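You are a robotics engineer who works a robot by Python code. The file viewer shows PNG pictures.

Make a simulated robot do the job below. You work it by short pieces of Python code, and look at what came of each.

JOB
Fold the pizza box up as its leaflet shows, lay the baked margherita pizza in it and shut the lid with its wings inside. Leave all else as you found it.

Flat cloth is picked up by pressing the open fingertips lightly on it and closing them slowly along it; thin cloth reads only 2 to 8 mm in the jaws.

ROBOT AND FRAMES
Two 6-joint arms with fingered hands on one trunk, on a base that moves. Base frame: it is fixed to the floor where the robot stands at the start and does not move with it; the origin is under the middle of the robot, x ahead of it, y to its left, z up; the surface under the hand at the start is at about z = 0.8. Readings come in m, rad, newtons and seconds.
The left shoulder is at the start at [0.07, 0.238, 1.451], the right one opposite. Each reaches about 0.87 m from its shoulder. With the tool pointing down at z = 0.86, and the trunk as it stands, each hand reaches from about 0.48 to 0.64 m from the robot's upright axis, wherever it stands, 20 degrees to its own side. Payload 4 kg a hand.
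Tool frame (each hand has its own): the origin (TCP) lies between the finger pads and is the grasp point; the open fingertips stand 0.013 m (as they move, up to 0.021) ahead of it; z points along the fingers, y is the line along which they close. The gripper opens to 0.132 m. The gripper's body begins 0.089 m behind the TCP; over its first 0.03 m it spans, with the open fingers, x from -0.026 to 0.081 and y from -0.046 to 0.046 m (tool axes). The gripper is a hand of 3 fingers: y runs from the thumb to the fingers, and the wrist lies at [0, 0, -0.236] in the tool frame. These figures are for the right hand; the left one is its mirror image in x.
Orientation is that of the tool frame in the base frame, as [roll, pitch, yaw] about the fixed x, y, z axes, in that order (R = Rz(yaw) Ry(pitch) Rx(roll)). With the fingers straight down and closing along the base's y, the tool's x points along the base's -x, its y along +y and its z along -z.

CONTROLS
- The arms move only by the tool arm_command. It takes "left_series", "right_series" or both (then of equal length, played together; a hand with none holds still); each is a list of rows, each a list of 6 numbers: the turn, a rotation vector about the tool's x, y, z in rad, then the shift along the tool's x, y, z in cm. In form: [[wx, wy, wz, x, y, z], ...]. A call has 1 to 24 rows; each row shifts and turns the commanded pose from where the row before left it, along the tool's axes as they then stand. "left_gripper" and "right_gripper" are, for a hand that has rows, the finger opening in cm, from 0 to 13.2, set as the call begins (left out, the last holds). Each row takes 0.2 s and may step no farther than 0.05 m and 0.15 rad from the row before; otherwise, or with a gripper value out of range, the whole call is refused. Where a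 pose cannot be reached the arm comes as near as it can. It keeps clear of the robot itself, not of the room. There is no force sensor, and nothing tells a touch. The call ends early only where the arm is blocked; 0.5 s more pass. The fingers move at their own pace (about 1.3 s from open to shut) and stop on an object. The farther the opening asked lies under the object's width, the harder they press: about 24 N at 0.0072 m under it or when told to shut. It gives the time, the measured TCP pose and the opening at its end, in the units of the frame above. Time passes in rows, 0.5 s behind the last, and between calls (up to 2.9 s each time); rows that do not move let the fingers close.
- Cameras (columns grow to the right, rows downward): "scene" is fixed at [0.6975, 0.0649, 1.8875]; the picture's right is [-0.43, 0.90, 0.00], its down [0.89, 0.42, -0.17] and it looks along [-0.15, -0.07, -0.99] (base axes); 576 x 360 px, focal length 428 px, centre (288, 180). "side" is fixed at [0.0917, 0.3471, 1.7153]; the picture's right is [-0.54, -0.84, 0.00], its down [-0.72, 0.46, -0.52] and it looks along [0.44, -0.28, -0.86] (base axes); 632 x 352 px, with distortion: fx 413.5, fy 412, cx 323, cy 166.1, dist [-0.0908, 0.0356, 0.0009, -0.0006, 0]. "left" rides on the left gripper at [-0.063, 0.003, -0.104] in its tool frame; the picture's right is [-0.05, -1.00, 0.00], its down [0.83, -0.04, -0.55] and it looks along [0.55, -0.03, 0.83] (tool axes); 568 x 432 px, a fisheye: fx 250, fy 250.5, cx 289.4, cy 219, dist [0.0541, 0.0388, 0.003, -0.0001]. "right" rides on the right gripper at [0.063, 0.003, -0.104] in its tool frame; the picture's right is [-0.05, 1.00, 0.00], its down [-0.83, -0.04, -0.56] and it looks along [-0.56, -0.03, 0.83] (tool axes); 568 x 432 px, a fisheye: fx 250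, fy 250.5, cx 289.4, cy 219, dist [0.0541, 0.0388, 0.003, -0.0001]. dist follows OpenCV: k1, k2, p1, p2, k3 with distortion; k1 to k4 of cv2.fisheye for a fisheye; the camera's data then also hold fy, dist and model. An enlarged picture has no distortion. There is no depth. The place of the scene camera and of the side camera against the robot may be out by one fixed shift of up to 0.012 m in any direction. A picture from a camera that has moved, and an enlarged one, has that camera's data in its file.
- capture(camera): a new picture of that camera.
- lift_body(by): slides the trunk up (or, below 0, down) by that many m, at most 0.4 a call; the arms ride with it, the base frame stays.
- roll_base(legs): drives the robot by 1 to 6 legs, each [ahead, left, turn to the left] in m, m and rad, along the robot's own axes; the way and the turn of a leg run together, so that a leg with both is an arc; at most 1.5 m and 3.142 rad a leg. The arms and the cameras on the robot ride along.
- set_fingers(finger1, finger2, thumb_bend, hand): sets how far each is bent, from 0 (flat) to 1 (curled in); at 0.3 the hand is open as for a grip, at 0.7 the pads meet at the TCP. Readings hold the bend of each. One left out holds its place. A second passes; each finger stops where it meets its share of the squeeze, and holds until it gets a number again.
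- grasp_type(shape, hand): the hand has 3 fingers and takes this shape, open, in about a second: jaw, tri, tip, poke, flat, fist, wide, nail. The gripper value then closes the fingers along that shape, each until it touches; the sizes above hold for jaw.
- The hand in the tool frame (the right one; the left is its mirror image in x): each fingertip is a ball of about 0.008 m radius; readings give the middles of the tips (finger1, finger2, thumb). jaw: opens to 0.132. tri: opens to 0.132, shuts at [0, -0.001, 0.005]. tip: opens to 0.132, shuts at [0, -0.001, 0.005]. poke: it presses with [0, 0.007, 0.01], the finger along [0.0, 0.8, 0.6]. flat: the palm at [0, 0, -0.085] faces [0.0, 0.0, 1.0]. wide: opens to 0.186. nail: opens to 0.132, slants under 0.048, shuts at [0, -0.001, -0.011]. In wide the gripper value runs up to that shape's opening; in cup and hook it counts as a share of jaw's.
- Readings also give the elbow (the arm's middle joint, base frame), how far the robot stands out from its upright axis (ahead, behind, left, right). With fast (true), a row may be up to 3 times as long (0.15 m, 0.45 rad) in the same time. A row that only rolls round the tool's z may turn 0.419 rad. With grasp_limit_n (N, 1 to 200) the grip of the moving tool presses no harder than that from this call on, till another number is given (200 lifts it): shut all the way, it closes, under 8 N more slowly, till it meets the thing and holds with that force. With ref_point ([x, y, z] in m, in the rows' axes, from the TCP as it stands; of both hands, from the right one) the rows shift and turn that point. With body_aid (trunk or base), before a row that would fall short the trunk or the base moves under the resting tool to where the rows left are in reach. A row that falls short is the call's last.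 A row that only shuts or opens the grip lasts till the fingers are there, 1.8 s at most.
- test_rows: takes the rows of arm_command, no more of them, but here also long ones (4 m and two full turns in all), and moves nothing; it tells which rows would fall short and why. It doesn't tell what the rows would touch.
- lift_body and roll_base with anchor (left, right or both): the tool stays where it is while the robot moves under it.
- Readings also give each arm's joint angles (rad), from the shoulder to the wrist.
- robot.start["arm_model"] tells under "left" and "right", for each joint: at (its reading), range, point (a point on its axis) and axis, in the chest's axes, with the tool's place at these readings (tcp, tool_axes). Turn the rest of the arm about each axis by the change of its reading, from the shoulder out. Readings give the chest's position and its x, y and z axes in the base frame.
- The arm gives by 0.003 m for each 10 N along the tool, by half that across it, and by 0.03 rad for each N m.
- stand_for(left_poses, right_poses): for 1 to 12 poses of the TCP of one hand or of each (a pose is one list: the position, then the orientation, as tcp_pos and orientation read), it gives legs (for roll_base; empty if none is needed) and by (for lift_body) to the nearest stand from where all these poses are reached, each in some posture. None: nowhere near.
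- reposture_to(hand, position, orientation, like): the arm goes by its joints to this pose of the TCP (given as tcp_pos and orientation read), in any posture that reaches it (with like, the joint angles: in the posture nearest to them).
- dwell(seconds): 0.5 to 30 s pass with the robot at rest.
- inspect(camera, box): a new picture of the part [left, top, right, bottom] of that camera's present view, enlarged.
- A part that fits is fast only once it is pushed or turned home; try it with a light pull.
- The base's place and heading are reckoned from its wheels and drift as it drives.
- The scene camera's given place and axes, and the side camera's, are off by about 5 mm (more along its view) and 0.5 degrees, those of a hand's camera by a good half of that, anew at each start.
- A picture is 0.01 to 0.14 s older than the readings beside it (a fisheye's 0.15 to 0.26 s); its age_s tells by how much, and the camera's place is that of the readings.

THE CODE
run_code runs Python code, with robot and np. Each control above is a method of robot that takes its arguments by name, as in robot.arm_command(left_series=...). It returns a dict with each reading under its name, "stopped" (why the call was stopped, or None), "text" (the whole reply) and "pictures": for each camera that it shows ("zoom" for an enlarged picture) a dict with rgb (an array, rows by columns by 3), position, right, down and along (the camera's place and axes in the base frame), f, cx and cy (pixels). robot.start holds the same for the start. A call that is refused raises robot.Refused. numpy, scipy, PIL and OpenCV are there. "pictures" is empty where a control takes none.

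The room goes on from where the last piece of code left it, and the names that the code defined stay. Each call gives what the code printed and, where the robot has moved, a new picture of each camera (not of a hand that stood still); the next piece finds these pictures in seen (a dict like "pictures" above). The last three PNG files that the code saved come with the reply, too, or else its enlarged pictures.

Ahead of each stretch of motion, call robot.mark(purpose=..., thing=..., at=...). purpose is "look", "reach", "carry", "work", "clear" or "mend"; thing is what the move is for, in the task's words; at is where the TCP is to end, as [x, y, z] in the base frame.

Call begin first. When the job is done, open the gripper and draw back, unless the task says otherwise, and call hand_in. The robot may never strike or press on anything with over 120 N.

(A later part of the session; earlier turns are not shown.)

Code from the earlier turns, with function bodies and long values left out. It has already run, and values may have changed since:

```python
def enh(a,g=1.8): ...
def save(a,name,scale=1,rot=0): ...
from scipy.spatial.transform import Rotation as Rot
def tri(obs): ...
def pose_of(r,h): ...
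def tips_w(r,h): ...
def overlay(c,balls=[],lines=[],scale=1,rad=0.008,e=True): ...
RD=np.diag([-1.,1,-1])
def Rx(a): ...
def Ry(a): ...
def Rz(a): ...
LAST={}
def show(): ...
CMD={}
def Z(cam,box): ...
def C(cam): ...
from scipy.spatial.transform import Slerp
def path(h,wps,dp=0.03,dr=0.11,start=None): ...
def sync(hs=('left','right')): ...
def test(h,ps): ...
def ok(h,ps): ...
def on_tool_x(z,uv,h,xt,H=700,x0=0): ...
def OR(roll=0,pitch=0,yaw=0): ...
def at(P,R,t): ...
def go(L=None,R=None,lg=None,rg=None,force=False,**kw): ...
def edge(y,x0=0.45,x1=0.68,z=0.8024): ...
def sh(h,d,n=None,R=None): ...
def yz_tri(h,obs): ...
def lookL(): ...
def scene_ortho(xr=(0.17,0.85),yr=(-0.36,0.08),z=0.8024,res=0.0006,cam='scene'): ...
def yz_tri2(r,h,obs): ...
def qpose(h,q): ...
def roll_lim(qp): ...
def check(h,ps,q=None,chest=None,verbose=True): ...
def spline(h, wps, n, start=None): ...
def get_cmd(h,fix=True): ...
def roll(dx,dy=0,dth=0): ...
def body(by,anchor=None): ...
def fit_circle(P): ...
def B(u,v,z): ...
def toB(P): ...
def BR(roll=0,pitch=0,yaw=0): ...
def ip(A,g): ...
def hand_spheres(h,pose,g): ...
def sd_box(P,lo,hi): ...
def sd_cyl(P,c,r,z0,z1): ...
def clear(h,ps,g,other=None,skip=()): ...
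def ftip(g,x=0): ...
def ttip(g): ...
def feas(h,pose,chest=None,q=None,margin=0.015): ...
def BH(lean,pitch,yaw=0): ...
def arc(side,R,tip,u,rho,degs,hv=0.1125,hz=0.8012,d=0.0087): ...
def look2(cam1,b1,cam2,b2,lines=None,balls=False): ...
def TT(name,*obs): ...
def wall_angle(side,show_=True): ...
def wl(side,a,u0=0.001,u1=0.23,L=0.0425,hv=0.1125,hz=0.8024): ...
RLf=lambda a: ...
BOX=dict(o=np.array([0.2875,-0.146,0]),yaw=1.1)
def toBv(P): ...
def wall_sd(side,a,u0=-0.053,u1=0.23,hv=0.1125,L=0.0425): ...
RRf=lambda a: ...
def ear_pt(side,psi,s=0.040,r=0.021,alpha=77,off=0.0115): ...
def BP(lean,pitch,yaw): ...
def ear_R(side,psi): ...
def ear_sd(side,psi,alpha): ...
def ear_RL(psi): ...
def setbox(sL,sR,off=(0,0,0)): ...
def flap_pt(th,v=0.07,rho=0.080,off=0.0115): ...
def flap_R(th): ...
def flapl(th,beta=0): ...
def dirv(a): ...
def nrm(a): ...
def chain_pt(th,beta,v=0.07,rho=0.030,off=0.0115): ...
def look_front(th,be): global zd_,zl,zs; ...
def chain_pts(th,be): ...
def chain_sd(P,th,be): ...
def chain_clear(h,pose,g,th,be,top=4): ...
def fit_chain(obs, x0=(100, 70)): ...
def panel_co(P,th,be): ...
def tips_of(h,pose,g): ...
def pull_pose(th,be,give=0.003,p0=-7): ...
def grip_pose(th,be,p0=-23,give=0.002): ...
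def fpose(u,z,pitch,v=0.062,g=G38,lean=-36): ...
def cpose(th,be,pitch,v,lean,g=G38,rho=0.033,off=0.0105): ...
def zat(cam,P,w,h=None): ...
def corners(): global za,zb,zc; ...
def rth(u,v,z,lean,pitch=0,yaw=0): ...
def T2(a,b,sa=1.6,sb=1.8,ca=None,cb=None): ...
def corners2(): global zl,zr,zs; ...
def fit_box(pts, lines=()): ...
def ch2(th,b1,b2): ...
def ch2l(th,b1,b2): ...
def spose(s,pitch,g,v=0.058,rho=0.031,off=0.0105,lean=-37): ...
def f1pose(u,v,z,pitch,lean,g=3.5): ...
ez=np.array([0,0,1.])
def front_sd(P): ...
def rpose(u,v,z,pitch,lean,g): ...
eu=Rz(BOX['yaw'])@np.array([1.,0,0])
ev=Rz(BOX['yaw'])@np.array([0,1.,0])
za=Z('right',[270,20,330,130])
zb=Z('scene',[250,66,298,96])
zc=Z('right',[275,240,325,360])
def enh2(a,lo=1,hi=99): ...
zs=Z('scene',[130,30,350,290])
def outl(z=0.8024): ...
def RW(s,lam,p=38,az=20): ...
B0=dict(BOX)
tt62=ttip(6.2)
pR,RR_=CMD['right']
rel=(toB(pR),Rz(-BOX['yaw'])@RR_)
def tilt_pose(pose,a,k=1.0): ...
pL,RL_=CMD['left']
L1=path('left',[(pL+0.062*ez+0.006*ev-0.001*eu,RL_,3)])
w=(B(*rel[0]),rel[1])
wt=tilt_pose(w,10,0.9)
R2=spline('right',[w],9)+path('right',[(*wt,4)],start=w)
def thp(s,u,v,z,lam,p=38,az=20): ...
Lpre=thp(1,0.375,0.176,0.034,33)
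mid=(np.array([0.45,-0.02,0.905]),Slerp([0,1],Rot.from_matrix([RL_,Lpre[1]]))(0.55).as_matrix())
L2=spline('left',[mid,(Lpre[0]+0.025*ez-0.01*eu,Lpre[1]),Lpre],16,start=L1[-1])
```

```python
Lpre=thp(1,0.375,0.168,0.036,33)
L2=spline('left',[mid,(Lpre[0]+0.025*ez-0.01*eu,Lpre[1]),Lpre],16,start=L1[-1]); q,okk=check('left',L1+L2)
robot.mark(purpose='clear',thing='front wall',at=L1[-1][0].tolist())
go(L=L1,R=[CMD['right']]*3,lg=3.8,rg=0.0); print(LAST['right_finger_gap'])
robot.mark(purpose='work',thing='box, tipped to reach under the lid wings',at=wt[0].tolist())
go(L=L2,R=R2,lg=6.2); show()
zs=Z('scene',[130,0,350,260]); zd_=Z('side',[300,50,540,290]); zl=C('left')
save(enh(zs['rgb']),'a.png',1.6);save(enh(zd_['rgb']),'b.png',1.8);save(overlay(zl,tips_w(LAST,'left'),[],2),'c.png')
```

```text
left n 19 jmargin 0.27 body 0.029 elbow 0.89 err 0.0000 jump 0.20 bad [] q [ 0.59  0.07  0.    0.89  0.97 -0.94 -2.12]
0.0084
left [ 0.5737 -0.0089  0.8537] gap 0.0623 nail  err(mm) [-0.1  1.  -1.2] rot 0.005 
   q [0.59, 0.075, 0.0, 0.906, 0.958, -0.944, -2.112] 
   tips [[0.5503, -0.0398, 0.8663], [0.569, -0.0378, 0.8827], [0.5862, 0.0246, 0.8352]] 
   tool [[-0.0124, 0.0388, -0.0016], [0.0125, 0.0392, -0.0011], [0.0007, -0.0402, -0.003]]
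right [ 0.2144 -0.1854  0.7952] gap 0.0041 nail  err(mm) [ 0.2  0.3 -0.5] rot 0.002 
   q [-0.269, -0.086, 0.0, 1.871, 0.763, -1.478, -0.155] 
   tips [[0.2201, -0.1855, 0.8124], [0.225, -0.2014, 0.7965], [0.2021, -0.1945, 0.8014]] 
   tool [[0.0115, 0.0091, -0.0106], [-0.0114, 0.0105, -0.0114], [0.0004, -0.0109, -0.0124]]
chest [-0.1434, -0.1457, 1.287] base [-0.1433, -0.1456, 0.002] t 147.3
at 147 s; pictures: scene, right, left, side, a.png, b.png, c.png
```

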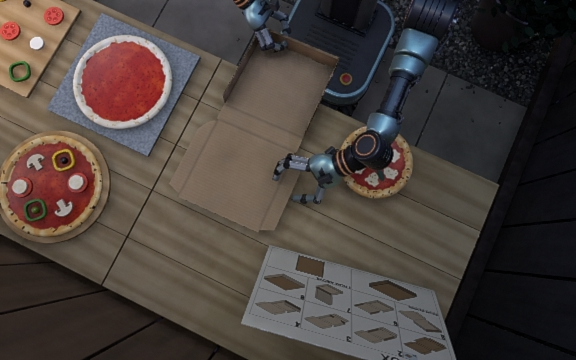

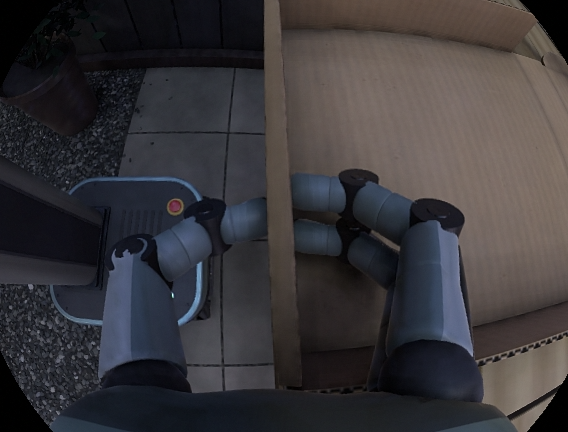

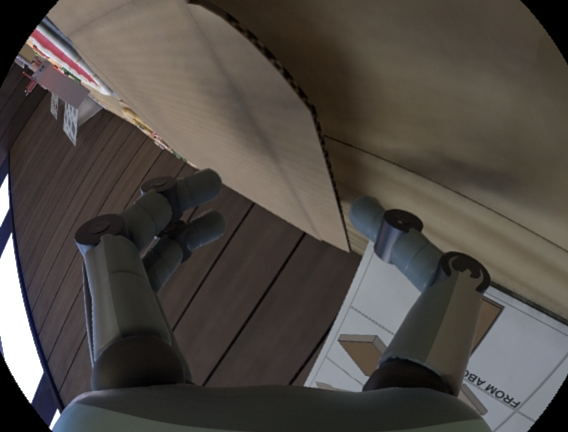

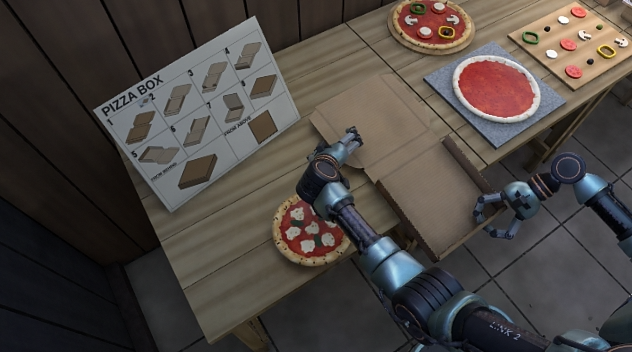

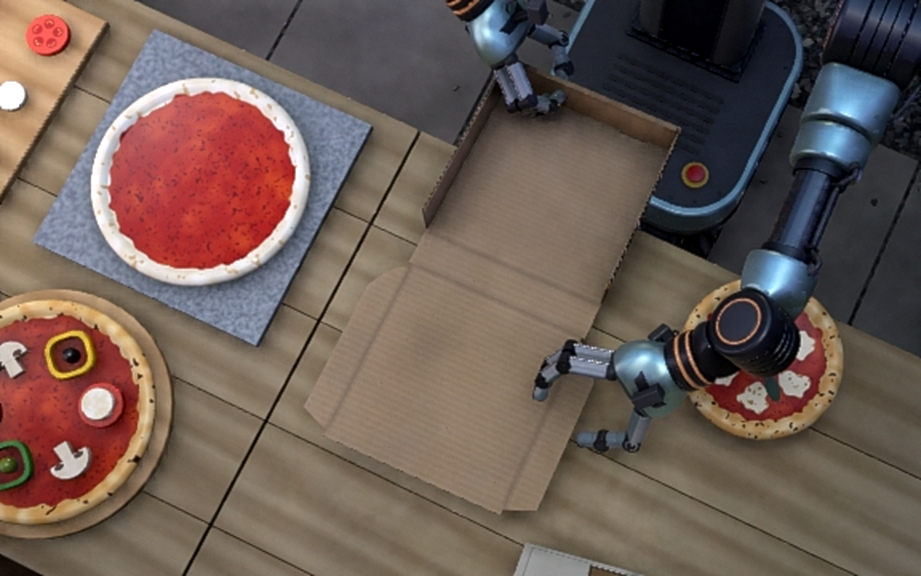

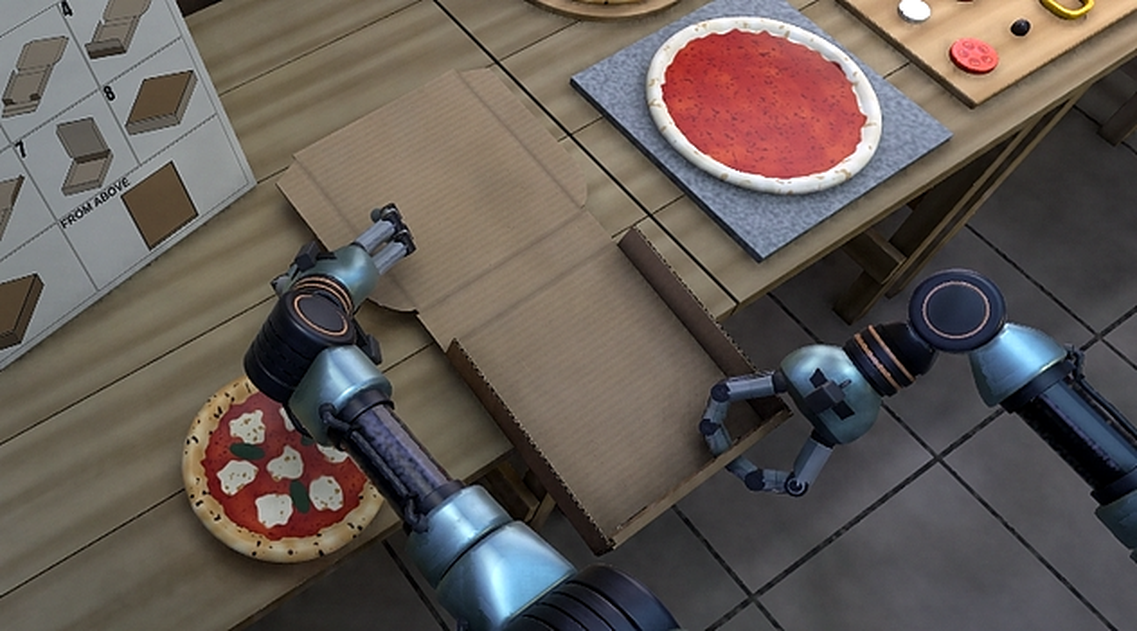

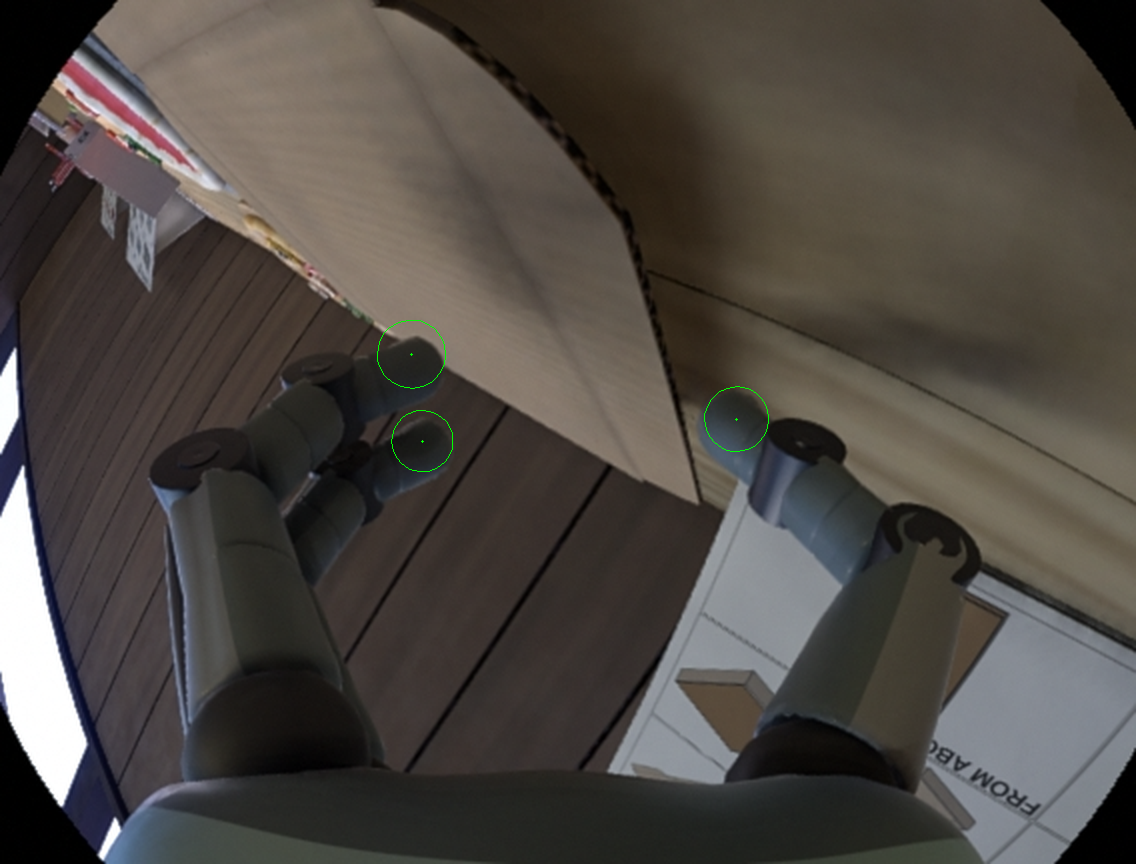

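```python
def TM(name,*obs):
    P,e=tri([(c,np.array(uv,float)/s) for c,uv,s in obs]); print(name,P.round(4),'B',np.round(toB(P)-[0,0,0.8],4),'res',np.round(max(e)*1000,1)); return P
TM('wingLfar',(zs,(537,510),1.6),(zd_,(276,183),1.8),(zl,(699,503),2))
TM('lidL',(zs,(502,514),1.6),(zd_,(293,154),1.8),(zl,(645,481),2))
TM('wingL rear',(zs,(586,338),1.6),(zd_,(416,312),1.8),(zl,(377,5),2))
TM('lidR',(zs,(324,434),1.6),(zd_,(455,69),1.8))
TM('wingRfar',(zs,(304,405),1.6),(zd_,(490,69),1.8))
TM('wingR rear',(zs,(411,266),1.6),(zd_,(581,209),1.8))
TM('RwallBot',(zs,(427,227),1.6),(zd_,(617,243),1.8))
TM('front L top',(zs,(680,129),1.6),(zd_,(613,549),1.8))
zb=Z('scene',[280,45,350,95]); save(enh2(zb['rgb']),'a.png',2); zc=Z('side',[410,215,480,275]); save(enh2(zc['rgb']),'b.png',2)
```

```text
wingLfar [0.6829 0.0106 0.8458] B [0.4719 0.1562 0.0458] res 0.5
lidL [ 0.7038 -0.0223  0.8479] B [0.4928 0.1233 0.0479] res 0.9
wingL rear [ 0.485  -0.0254  0.8329] B [0.274  0.1202 0.0329] res 3.1
lidR [ 0.7101 -0.2393  0.8475] B [ 0.4991 -0.0937  0.0475] res 0.2
wingRfar [ 0.6913 -0.2752  0.8441] B [ 0.4803 -0.1296  0.0441] res 0.4
wingR rear [ 0.4939 -0.2448  0.8299] B [ 0.2829 -0.0992  0.0299] res 0.7
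RwallBot [ 0.4428 -0.2508  0.8256] B [ 0.2318 -0.1052  0.0256] res 0.7
front L top [ 0.2014 -0.0357  0.8206] B [-0.0096  0.1099  0.0206] res 0.1
at 147 s; pictures: a.png, b.png
```

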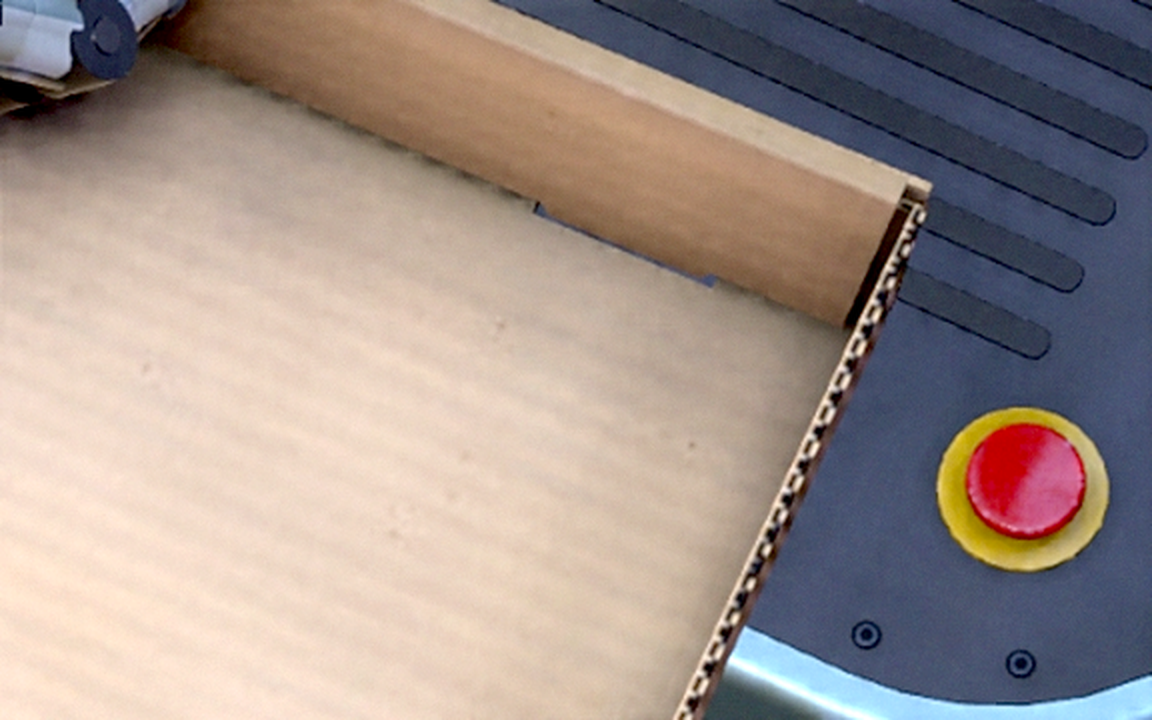

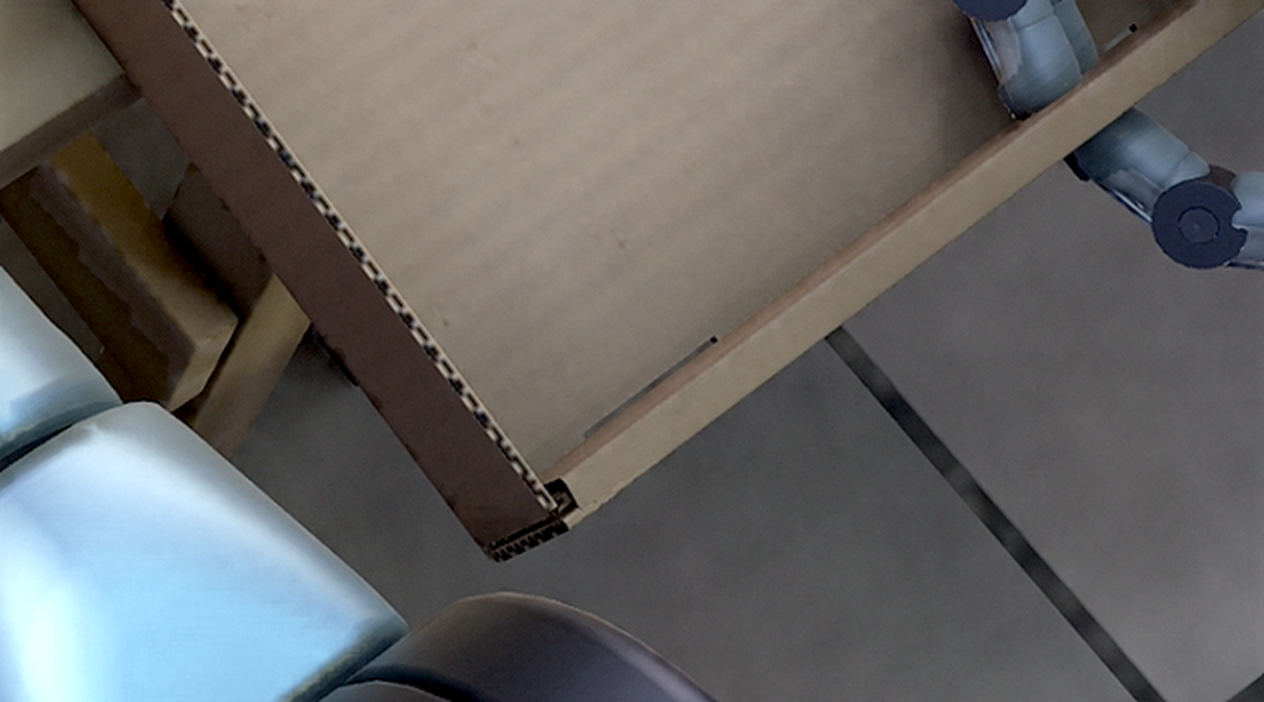

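```python
BOX['o']=np.array([0.2105,-0.1480,0]); BOX['yaw']=2.0
eu=Rz(BOX['yaw'])@np.array([1.,0,0]); ev=Rz(BOX['yaw'])@np.array([0,1.,0])
Lw=[thp(1,0.378,0.158,0.022,33),thp(1,0.380,0.140,0.020,34),thp(1,0.380,0.124,0.0235,35)]
Lp=spline('left',Lw,5); q,okk=check('left',Lp); clear('left',Lp,6.2,skip=('flap',))
robot.mark(purpose='reach',thing='left lid wing',at=Lp[-1][0].tolist())
go(L=Lp)
pR,RR_=CMD['right']; up=Ry(-9)@ez
R1=path('right',[(pR+0.002*up,RR_,1),(pR+0.062*up-0.004*ev,RR_,3)]); check('right',R1)
robot.mark(purpose='clear',thing='front wall',at=R1[-1][0].tolist())
go(R=R1,rg=4.0); show()
zs=Z('scene',[130,0,350,260]); zd_=Z('side',[300,50,540,290]); zl=C('left')
save(enh(zs['rgb']),'a.png',1.6);save(enh(zd_['rgb']),'b.png',1.8);save(overlay(zl,[],[],2),'c.png')
```

```text
left n 5 jmargin 0.41 body 0.244 elbow 0.85 err 0.0000 jump 0.04 bad [] q [ 0.58  0.01  0.    0.86  0.95 -0.86 -2.11]
left clear: {'table': '10mm@2 th_1', 'pizza': '22mm@0 cam', 'wallL': '27mm@4 cam'}
right n 4 jmargin 0.31 body 0.068 elbow 1.87 err 0.0000 jump 0.07 bad [] q [-0.28 -0.09  0.    2.07  0.76 -1.62 -0.03]
left [ 0.5762 -0.0426  0.843 ] gap 0.0623 nail  err(mm) [ 1.3  0.2 -0.5] rot 0.005 
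   q [0.585, 0.014, 0.0, 0.862, 0.956, -0.86, -2.114] 
   tips [[0.5538, -0.0738, 0.8567], [0.5723, -0.0705, 0.873], [0.5877, -0.0094, 0.8233]] 
   tool [[-0.0124, 0.0388, -0.0016], [0.0125, 0.0392, -0.0011], [0.0007, -0.0402, -0.003]]
right [ 0.2055 -0.1886  0.8567] gap 0.0371 nail  err(mm) [ 0.8  1.1 -0.3] rot 0.005 
   q [-0.298, -0.094, 0.0, 2.091, 0.75, -1.62, -0.03] 
   tips [[0.2297, -0.1876, 0.8772], [0.2329, -0.2049, 0.8615], [0.1755, -0.1974, 0.8574]] 
   tool [[0.0116, 0.0279, -0.0097], [-0.0119, 0.0276, -0.0117], [-0.0006, -0.0293, -0.0108]]
chest [-0.1457, -0.1454, 1.2881] base [-0.1433, -0.1456, 0.002] t 150.1
at 150 s; pictures: scene, right, left, side, a.png, b.png, c.png
```

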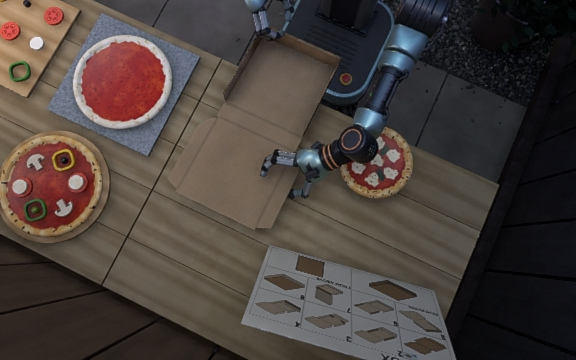

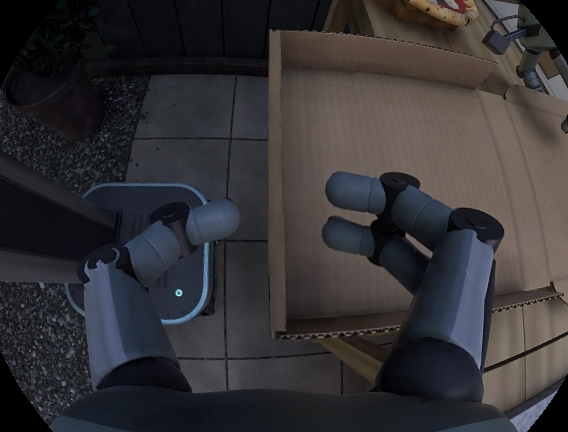

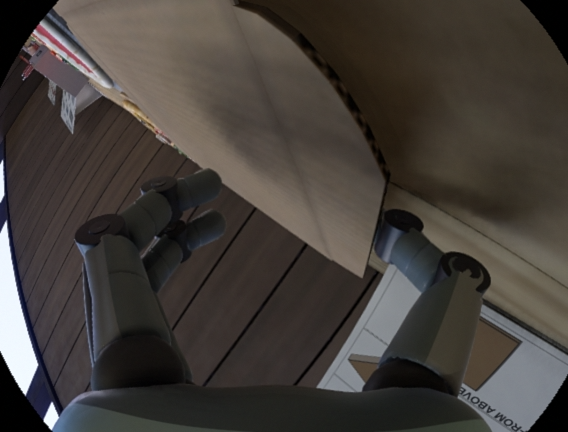

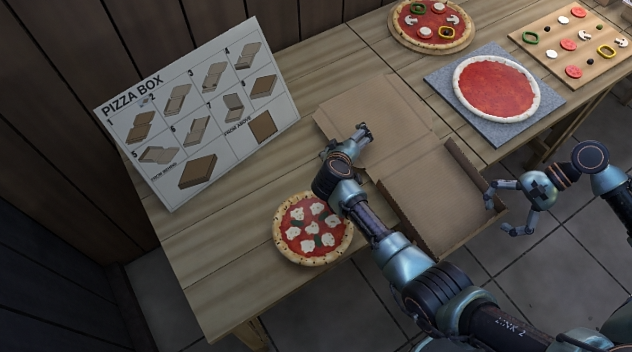

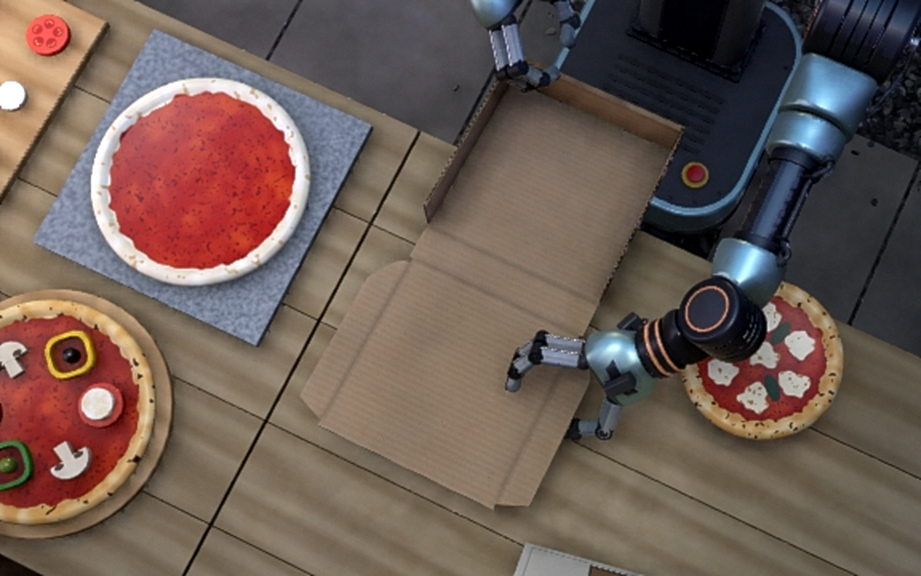

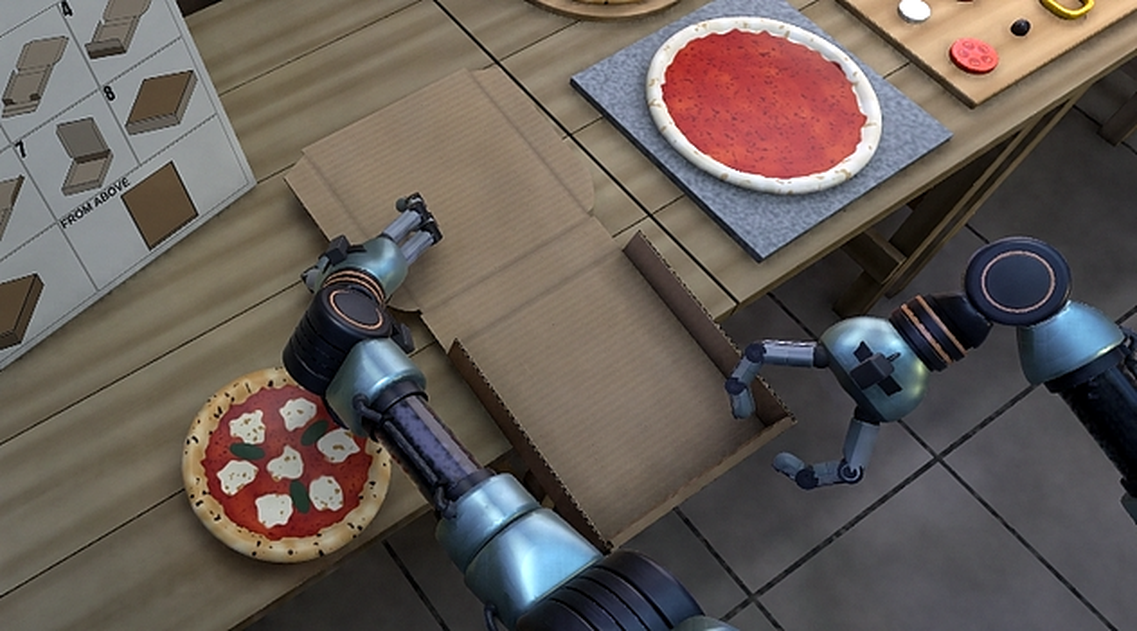

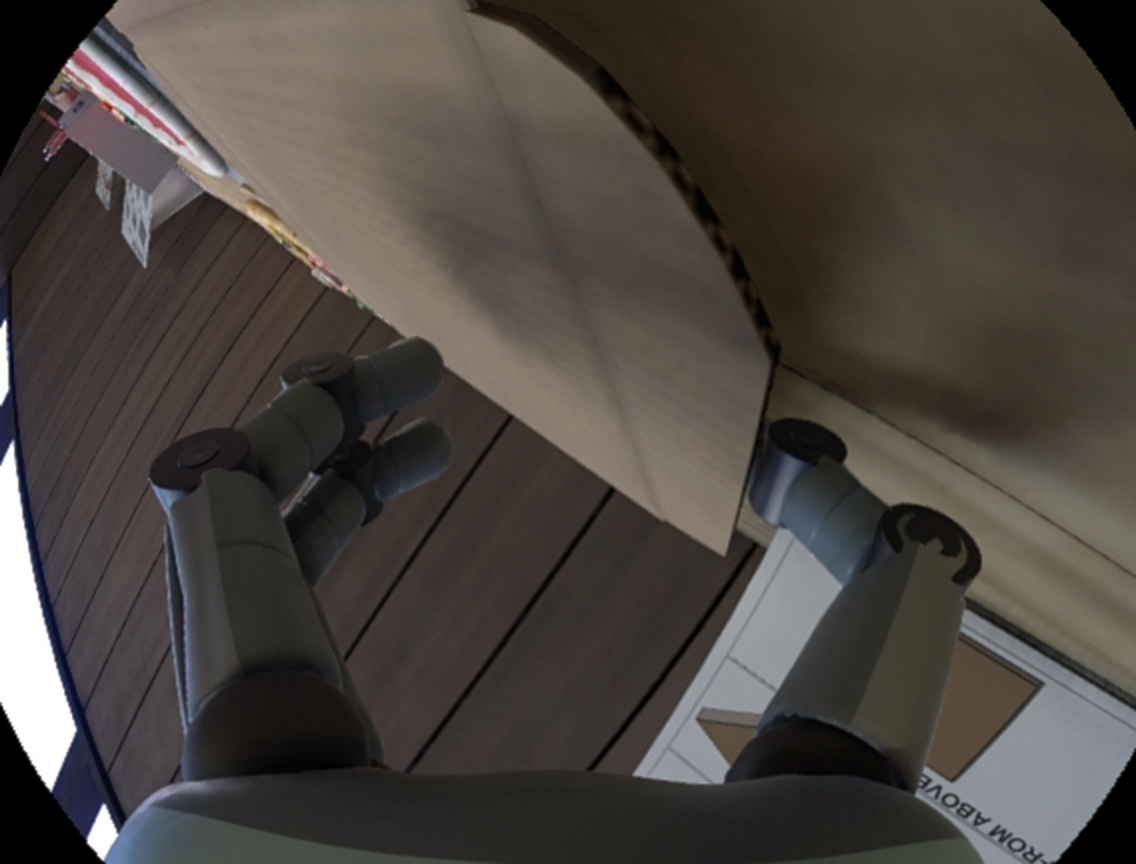

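```python
a=TM('wingLfar',(zs,(528,505),1.6),(zd_,(284,179),1.8),(zl,(726,554),2))
b=TM('lidL',(zs,(494,508),1.6),(zd_,(301,151),1.8),(zl,(665,521),2))
c=TM('lidR',(zs,(319,425),1.6),(zd_,(463,69),1.8))
d=TM('wingRfar',(zs,(300,396),1.6),(zd_,(497,69),1.8))
e=TM('wingR rear',(zs,(410,260),1.6),(zd_,(590,213),1.8))
f=TM('RwallBot',(zs,(429,222),1.6),(zd_,(623,248),1.8))
print('yaw',np.degrees(np.arctan2(-(b-c)[0],(b-c)[1])),(b+c)/2)
```

```text
wingLfar [0.6823 0.0008 0.8469] B [0.4767 0.1322 0.0469] res 1.9
lidL [ 0.7018 -0.0321  0.8493] B [0.4951 0.0987 0.0493] res 1.0
lidR [ 0.7042 -0.2475  0.8485] B [ 0.49   -0.1167  0.0485] res 1.1
wingRfar [ 0.6851 -0.2818  0.8464] B [ 0.4696 -0.1503  0.0464] res 2.0
wingR rear [ 0.4868 -0.251   0.8263] B [ 0.2725 -0.1126  0.0263] res 0.2
RwallBot [ 0.4357 -0.2525  0.8239] B [ 0.2214 -0.1123  0.0239] res 0.1
yaw 0.6445013175057394 [ 0.703  -0.1398  0.8489]
at 150 s; pictures: none, as the robot has not moved
```

```python
BOX['o']=np.array([0.208,-0.1440,0]); BOX['yaw']=0.6
eu=Rz(BOX['yaw'])@np.array([1.,0,0]); ev=Rz(BOX['yaw'])@np.array([0,1.,0])
print((toBv(tips_w(LAST,'left'))-[0,0,0.8]).round(4))
Rpre=thp(-1,0.380,0.162,0.040,32)
pR,RR_=CMD['right']
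mid=(np.array([0.40,-0.255,0.925]),Slerp([0,1],Rot.from_matrix([RR_,Rpre[1]]))(0.55).as_matrix())
Ra=spline('right',[mid,(Rpre[0]+0.03*ez-0.012*eu,Rpre[1]),Rpre,thp(-1,0.381,0.159,0.022,32),thp(-1,0.381,0.145,0.019,33),thp(-1,0.381,0.131,0.0215,34)],21)
q,okk=check('right',Ra); clear('right',Ra,6.2,([pose_of(LAST,'left')],6.2),skip=('flap',))
for p in Ra[12:]: print((toBv(tips_of('right',p,6.2))-[0,0,0.8])[[0,2]].round(3).tolist())
```

```text
[[0.3465 0.0666 0.0567]
 [0.365  0.0697 0.073 ]
 [0.3811 0.1306 0.0233]]
right n 21 jmargin 0.34 body 0.092 elbow 0.76 err 0.0000 jump 0.18 bad [] q [ 0.64  0.01  0.    0.76  0.97 -0.86 -2.18]
right clear: {'table': '12mm@20 th_1', 'stone': '18mm@19 th_2', 'wallR': '29mm@2 th_1'}
[[0.247, -0.09, 0.146], [0.247, -0.15, 0.095]]
[[0.266, -0.092, 0.14], [0.272, -0.154, 0.092]]
[[0.284, -0.094, 0.133], [0.297, -0.157, 0.088]]
[[0.301, -0.095, 0.125], [0.321, -0.159, 0.084]]
[[0.316, -0.097, 0.116], [0.343, -0.161, 0.079]]
[[0.329, -0.098, 0.104], [0.362, -0.162, 0.072]]
[[0.342, -0.098, 0.084], [0.377, -0.162, 0.054]]
[[0.346, -0.096, 0.053], [0.381, -0.159, 0.023]]
[[0.346, -0.068, 0.054], [0.381, -0.131, 0.021]]
at 150 s; pictures: none, as the robot has not moved
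```

```python
Ra=spline('right',[mid,(Rpre[0]+0.03*ez-0.012*eu,Rpre[1]),Rpre],17)
Ra+=path('right',[(*thp(-1,0.381,0.161,0.021,32),1),(*thp(-1,0.381,0.153,0.018,33),1),(*thp(-1,0.381,0.133,0.019,34),2)],start=Rpre)
q,okk=check('right',Ra); clear('right',Ra,6.2,([pose_of(LAST,'left')],6.2),skip=('flap',))
if okk:
    robot.mark(purpose='reach',thing='right lid wing',at=Ra[-1][0].tolist())
    go(R=Ra,rg=6.2); show()
    zs=Z('scene',[130,40,350,260]); zr=C('right'); zl=C('left')
    save(enh(zs['rgb']),'a.png',2);save(enh(zr['rgb']),'b.png',1.6)
```

```text
right n 21 jmargin 0.34 body 0.096 elbow 0.75 err 0.0000 jump 0.21 bad [] q [ 0.64  0.01  0.    0.75  0.98 -0.86 -2.19]
right clear: {'table': '8mm@18 th_1', 'stone': '15mm@17 th_2', 'wallR': '29mm@2 th_1'}
left [ 0.5765 -0.0429  0.8436] gap 0.0623 nail  err(mm) [ 1.6 -0.1  0.1] rot 0.005 
   q [0.579, 0.014, 0.0, 0.873, 0.953, -0.862, -2.11] 
   tips [[0.5541, -0.0741, 0.8573], [0.5726, -0.0708, 0.8736], [0.588, -0.0097, 0.8239]] 
   tool [[-0.0124, 0.0388, -0.0016], [0.0125, 0.0392, -0.0011], [0.0007, -0.0402, -0.003]]
right [ 0.5779 -0.2404  0.8389] gap 0.0617 nail  err(mm) [0.  0.8 0.4] rot 0.004 
   q [0.613, 0.01, 0.0, 0.812, 0.96, -0.871, -2.162] 
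   tips [[0.5542, -0.2094, 0.8523], [0.5724, -0.213, 0.8686], [0.5906, -0.2731, 0.8193]] 
   tool [[0.0123, 0.0393, -0.0016], [-0.0124, 0.0388, -0.0021], [-0.0002, -0.0401, -0.0025]]
chest [-0.1436, -0.1462, 1.2878] base [-0.1433, -0.1456, 0.002] t 155.2
at 155 s; pictures: scene, right, side, a.png, b.png
```

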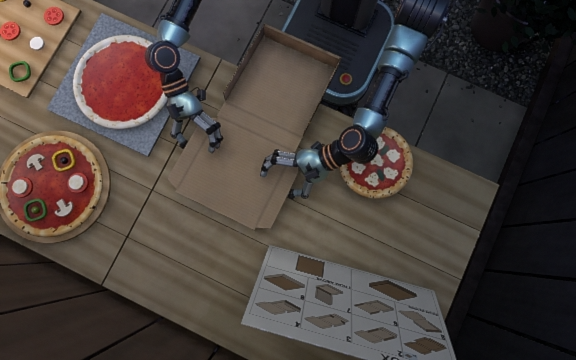

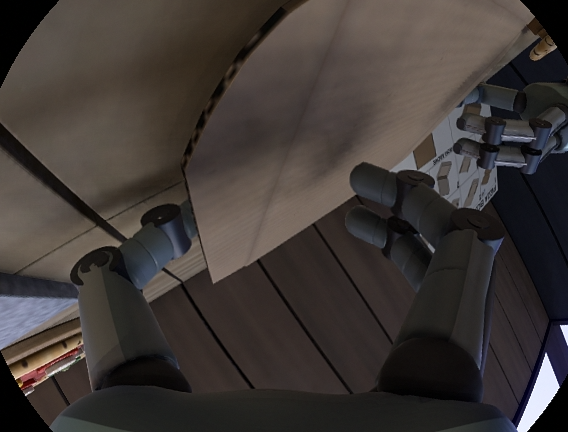

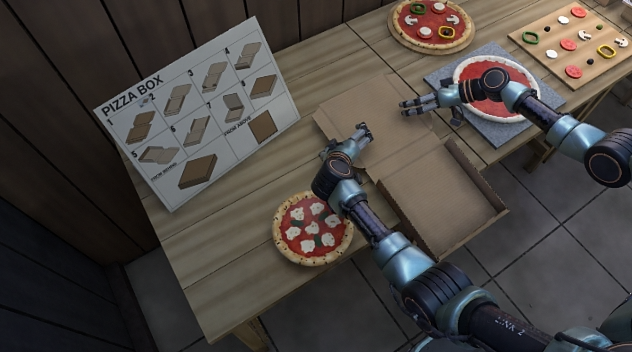

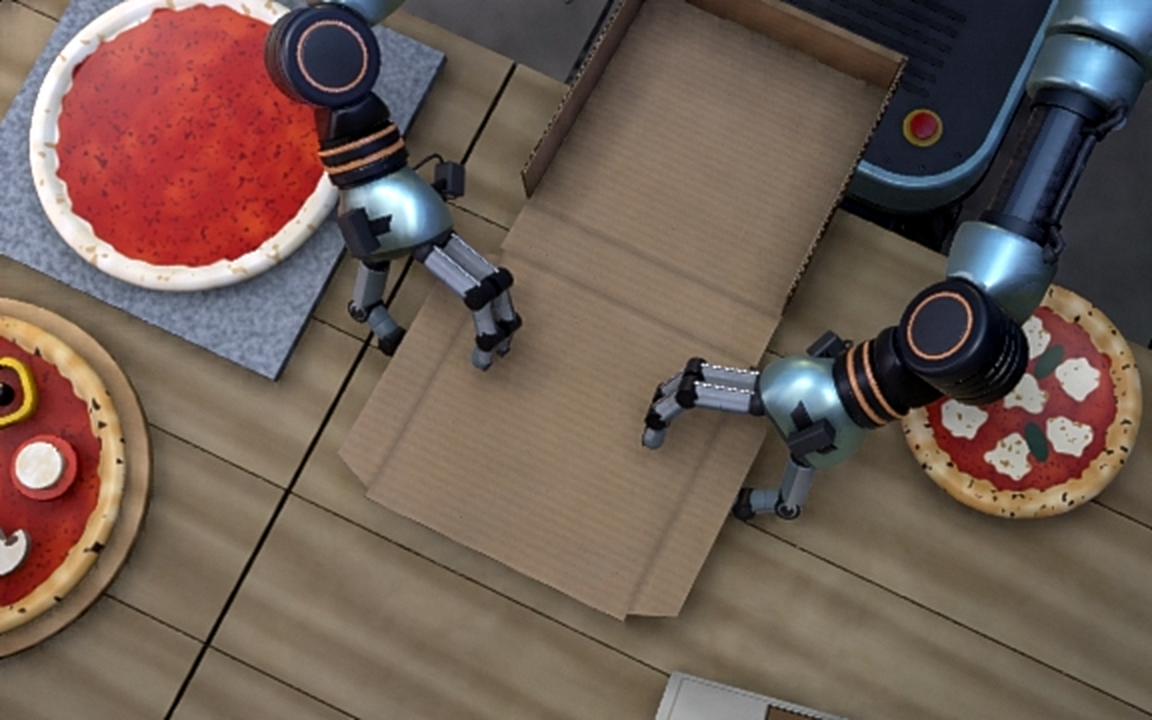

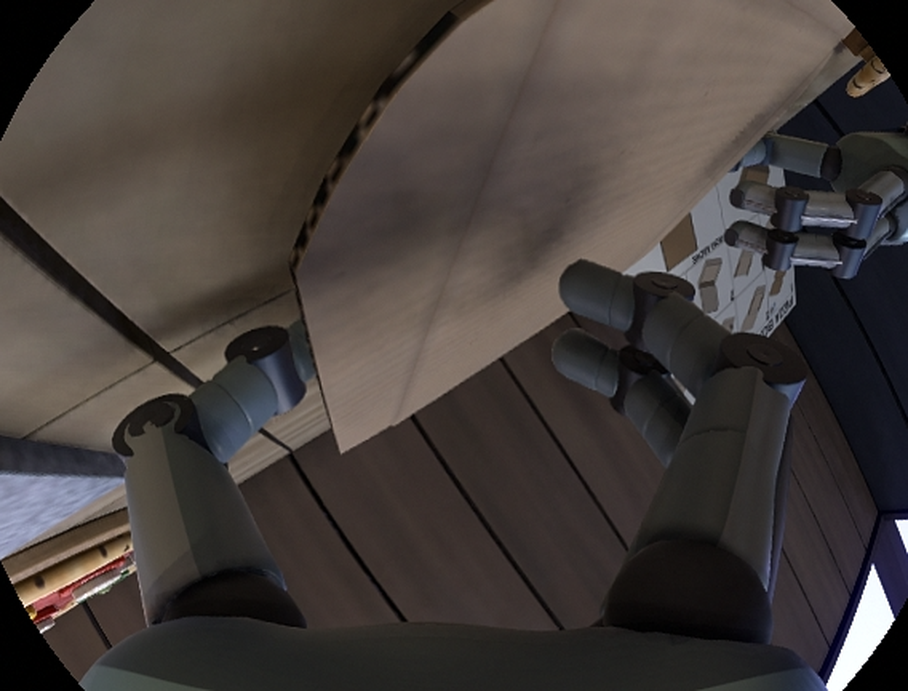

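```python
D=[(0.134,0.018,22),(0.1355,0.0155,10),(0.135,0.0140,0),(0.1305,0.0190,-3.5),(0.122,0.0235,-3.5)]
PP={}
for h,s in (('left',1),('right',-1)):
    wps=[thp(s,0.385,v,z,lam,38,21) for v,z,lam in D]
    PP[h]=spline(h,wps[:3],7)+spline(h,wps[3:],3,start=wps[2]); check(h,PP[h]); 
clear('left',PP['left'],6.2,(PP['right'],6.2),skip=('flap',))
for p in PP['left']: print((toBv(tips_of('left',p,6.2))-[0,0,0.8])[[0,2]].round(4).tolist())
```

```text
left n 10 jmargin 0.20 body 0.046 elbow 0.85 err 0.0000 jump 0.13 bad [] q [ 0.64 -0.2   0.    0.88 -0.04 -0.89 -1.87]
right n 10 jmargin 0.19 body 0.040 elbow 0.80 err 0.0000 jump 0.13 bad [] q [ 0.65 -0.21  0.    0.85 -0.04 -0.88 -1.87]
left clear: {'table': '-2mm@7 f1_0', 'pizza': '52mm@0 cam', 'wallL': '19mm@9 cam', 'hand': '45mm@9 f2_2'}
[[0.3479, 0.0663, 0.0488], [0.3822, 0.1315, 0.021]]
[[0.349, 0.0665, 0.041], [0.3843, 0.1333, 0.019]]
[[0.349, 0.0662, 0.0336], [0.385, 0.1344, 0.0175]]
[[0.349, 0.0658, 0.0264], [0.385, 0.1351, 0.0164]]
[[0.349, 0.0656, 0.0194], [0.385, 0.1355, 0.0155]]
[[0.349, 0.0655, 0.0125], [0.385, 0.1355, 0.0147]]
[[0.349, 0.0655, 0.0057], [0.385, 0.135, 0.014]]
[[0.349, 0.0644, 0.0055], [0.385, 0.1336, 0.0161]]
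[[0.349, 0.0614, 0.0066], [0.385, 0.1302, 0.0192]]
[[0.349, 0.0531, 0.0109], [0.385, 0.122, 0.0235]]
at 155 s; pictures: none, as the robot has not moved
```

```python
robot.mark(purpose='work',thing='lid wings',at=PP['right'][8][0].tolist())
go(L=PP['left'][:9],R=PP['right'][:9]); show()
def lookw():
    global zs,zr,zl
    zs=Z('scene',[150,80,330,240]); zr=C('right'); zl=C('left')
    save(enh(zs['rgb']),'a.png',2);save(enh(zr['rgb']),'b.png',1.6);save(enh(zl['rgb']),'c.png',1.6)
    for h in ('left','right'): print(h,(toBv(tips_w(LAST,h))-[0,0,0.8]).round(4).tolist())
lookw()
```

```text
left [ 0.5793 -0.0467  0.819 ] gap 0.0623 nail  err(mm) [0.1 0.2 3.8] rot 0.020 
   q [0.632, -0.18, 0.0, 0.892, 0.009, -0.901, -1.89] 
   tips [[0.555, -0.0789, 0.8121], [0.574, -0.0869, 0.8259], [0.5929, -0.0076, 0.8226]] 
   tool [[-0.0123, 0.0389, -0.0024], [0.0125, 0.0392, -0.0011], [0.0003, -0.0415, -0.0023]]
right [ 0.5811 -0.2351  0.8194] gap 0.0621 nail  err(mm) [-0.  -1.8  4.2] rot 0.022 
   q [0.637, -0.187, 0.0, 0.881, 0.01, -0.899, -1.899] 
   tips [[0.5567, -0.2028, 0.8119], [0.5747, -0.1956, 0.8272], [0.5956, -0.2749, 0.8221]] 
   tool [[0.0123, 0.0393, -0.0016], [-0.0124, 0.0388, -0.0021], [0.0002, -0.0424, -0.0017]]
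chest [-0.1464, -0.145, 1.2881] base [-0.1433, -0.1456, 0.002] t 157.5
left [[0.3477, 0.0615, 0.0121], [0.3666, 0.0532, 0.0259], [0.3863, 0.1324, 0.0226]]
right [[0.348, -0.0624, 0.0119], [0.3662, -0.0554, 0.0272], [0.3862, -0.1349, 0.0221]]
at 158 s; pictures: scene, right, left, side, a.png, b.png, c.png
```

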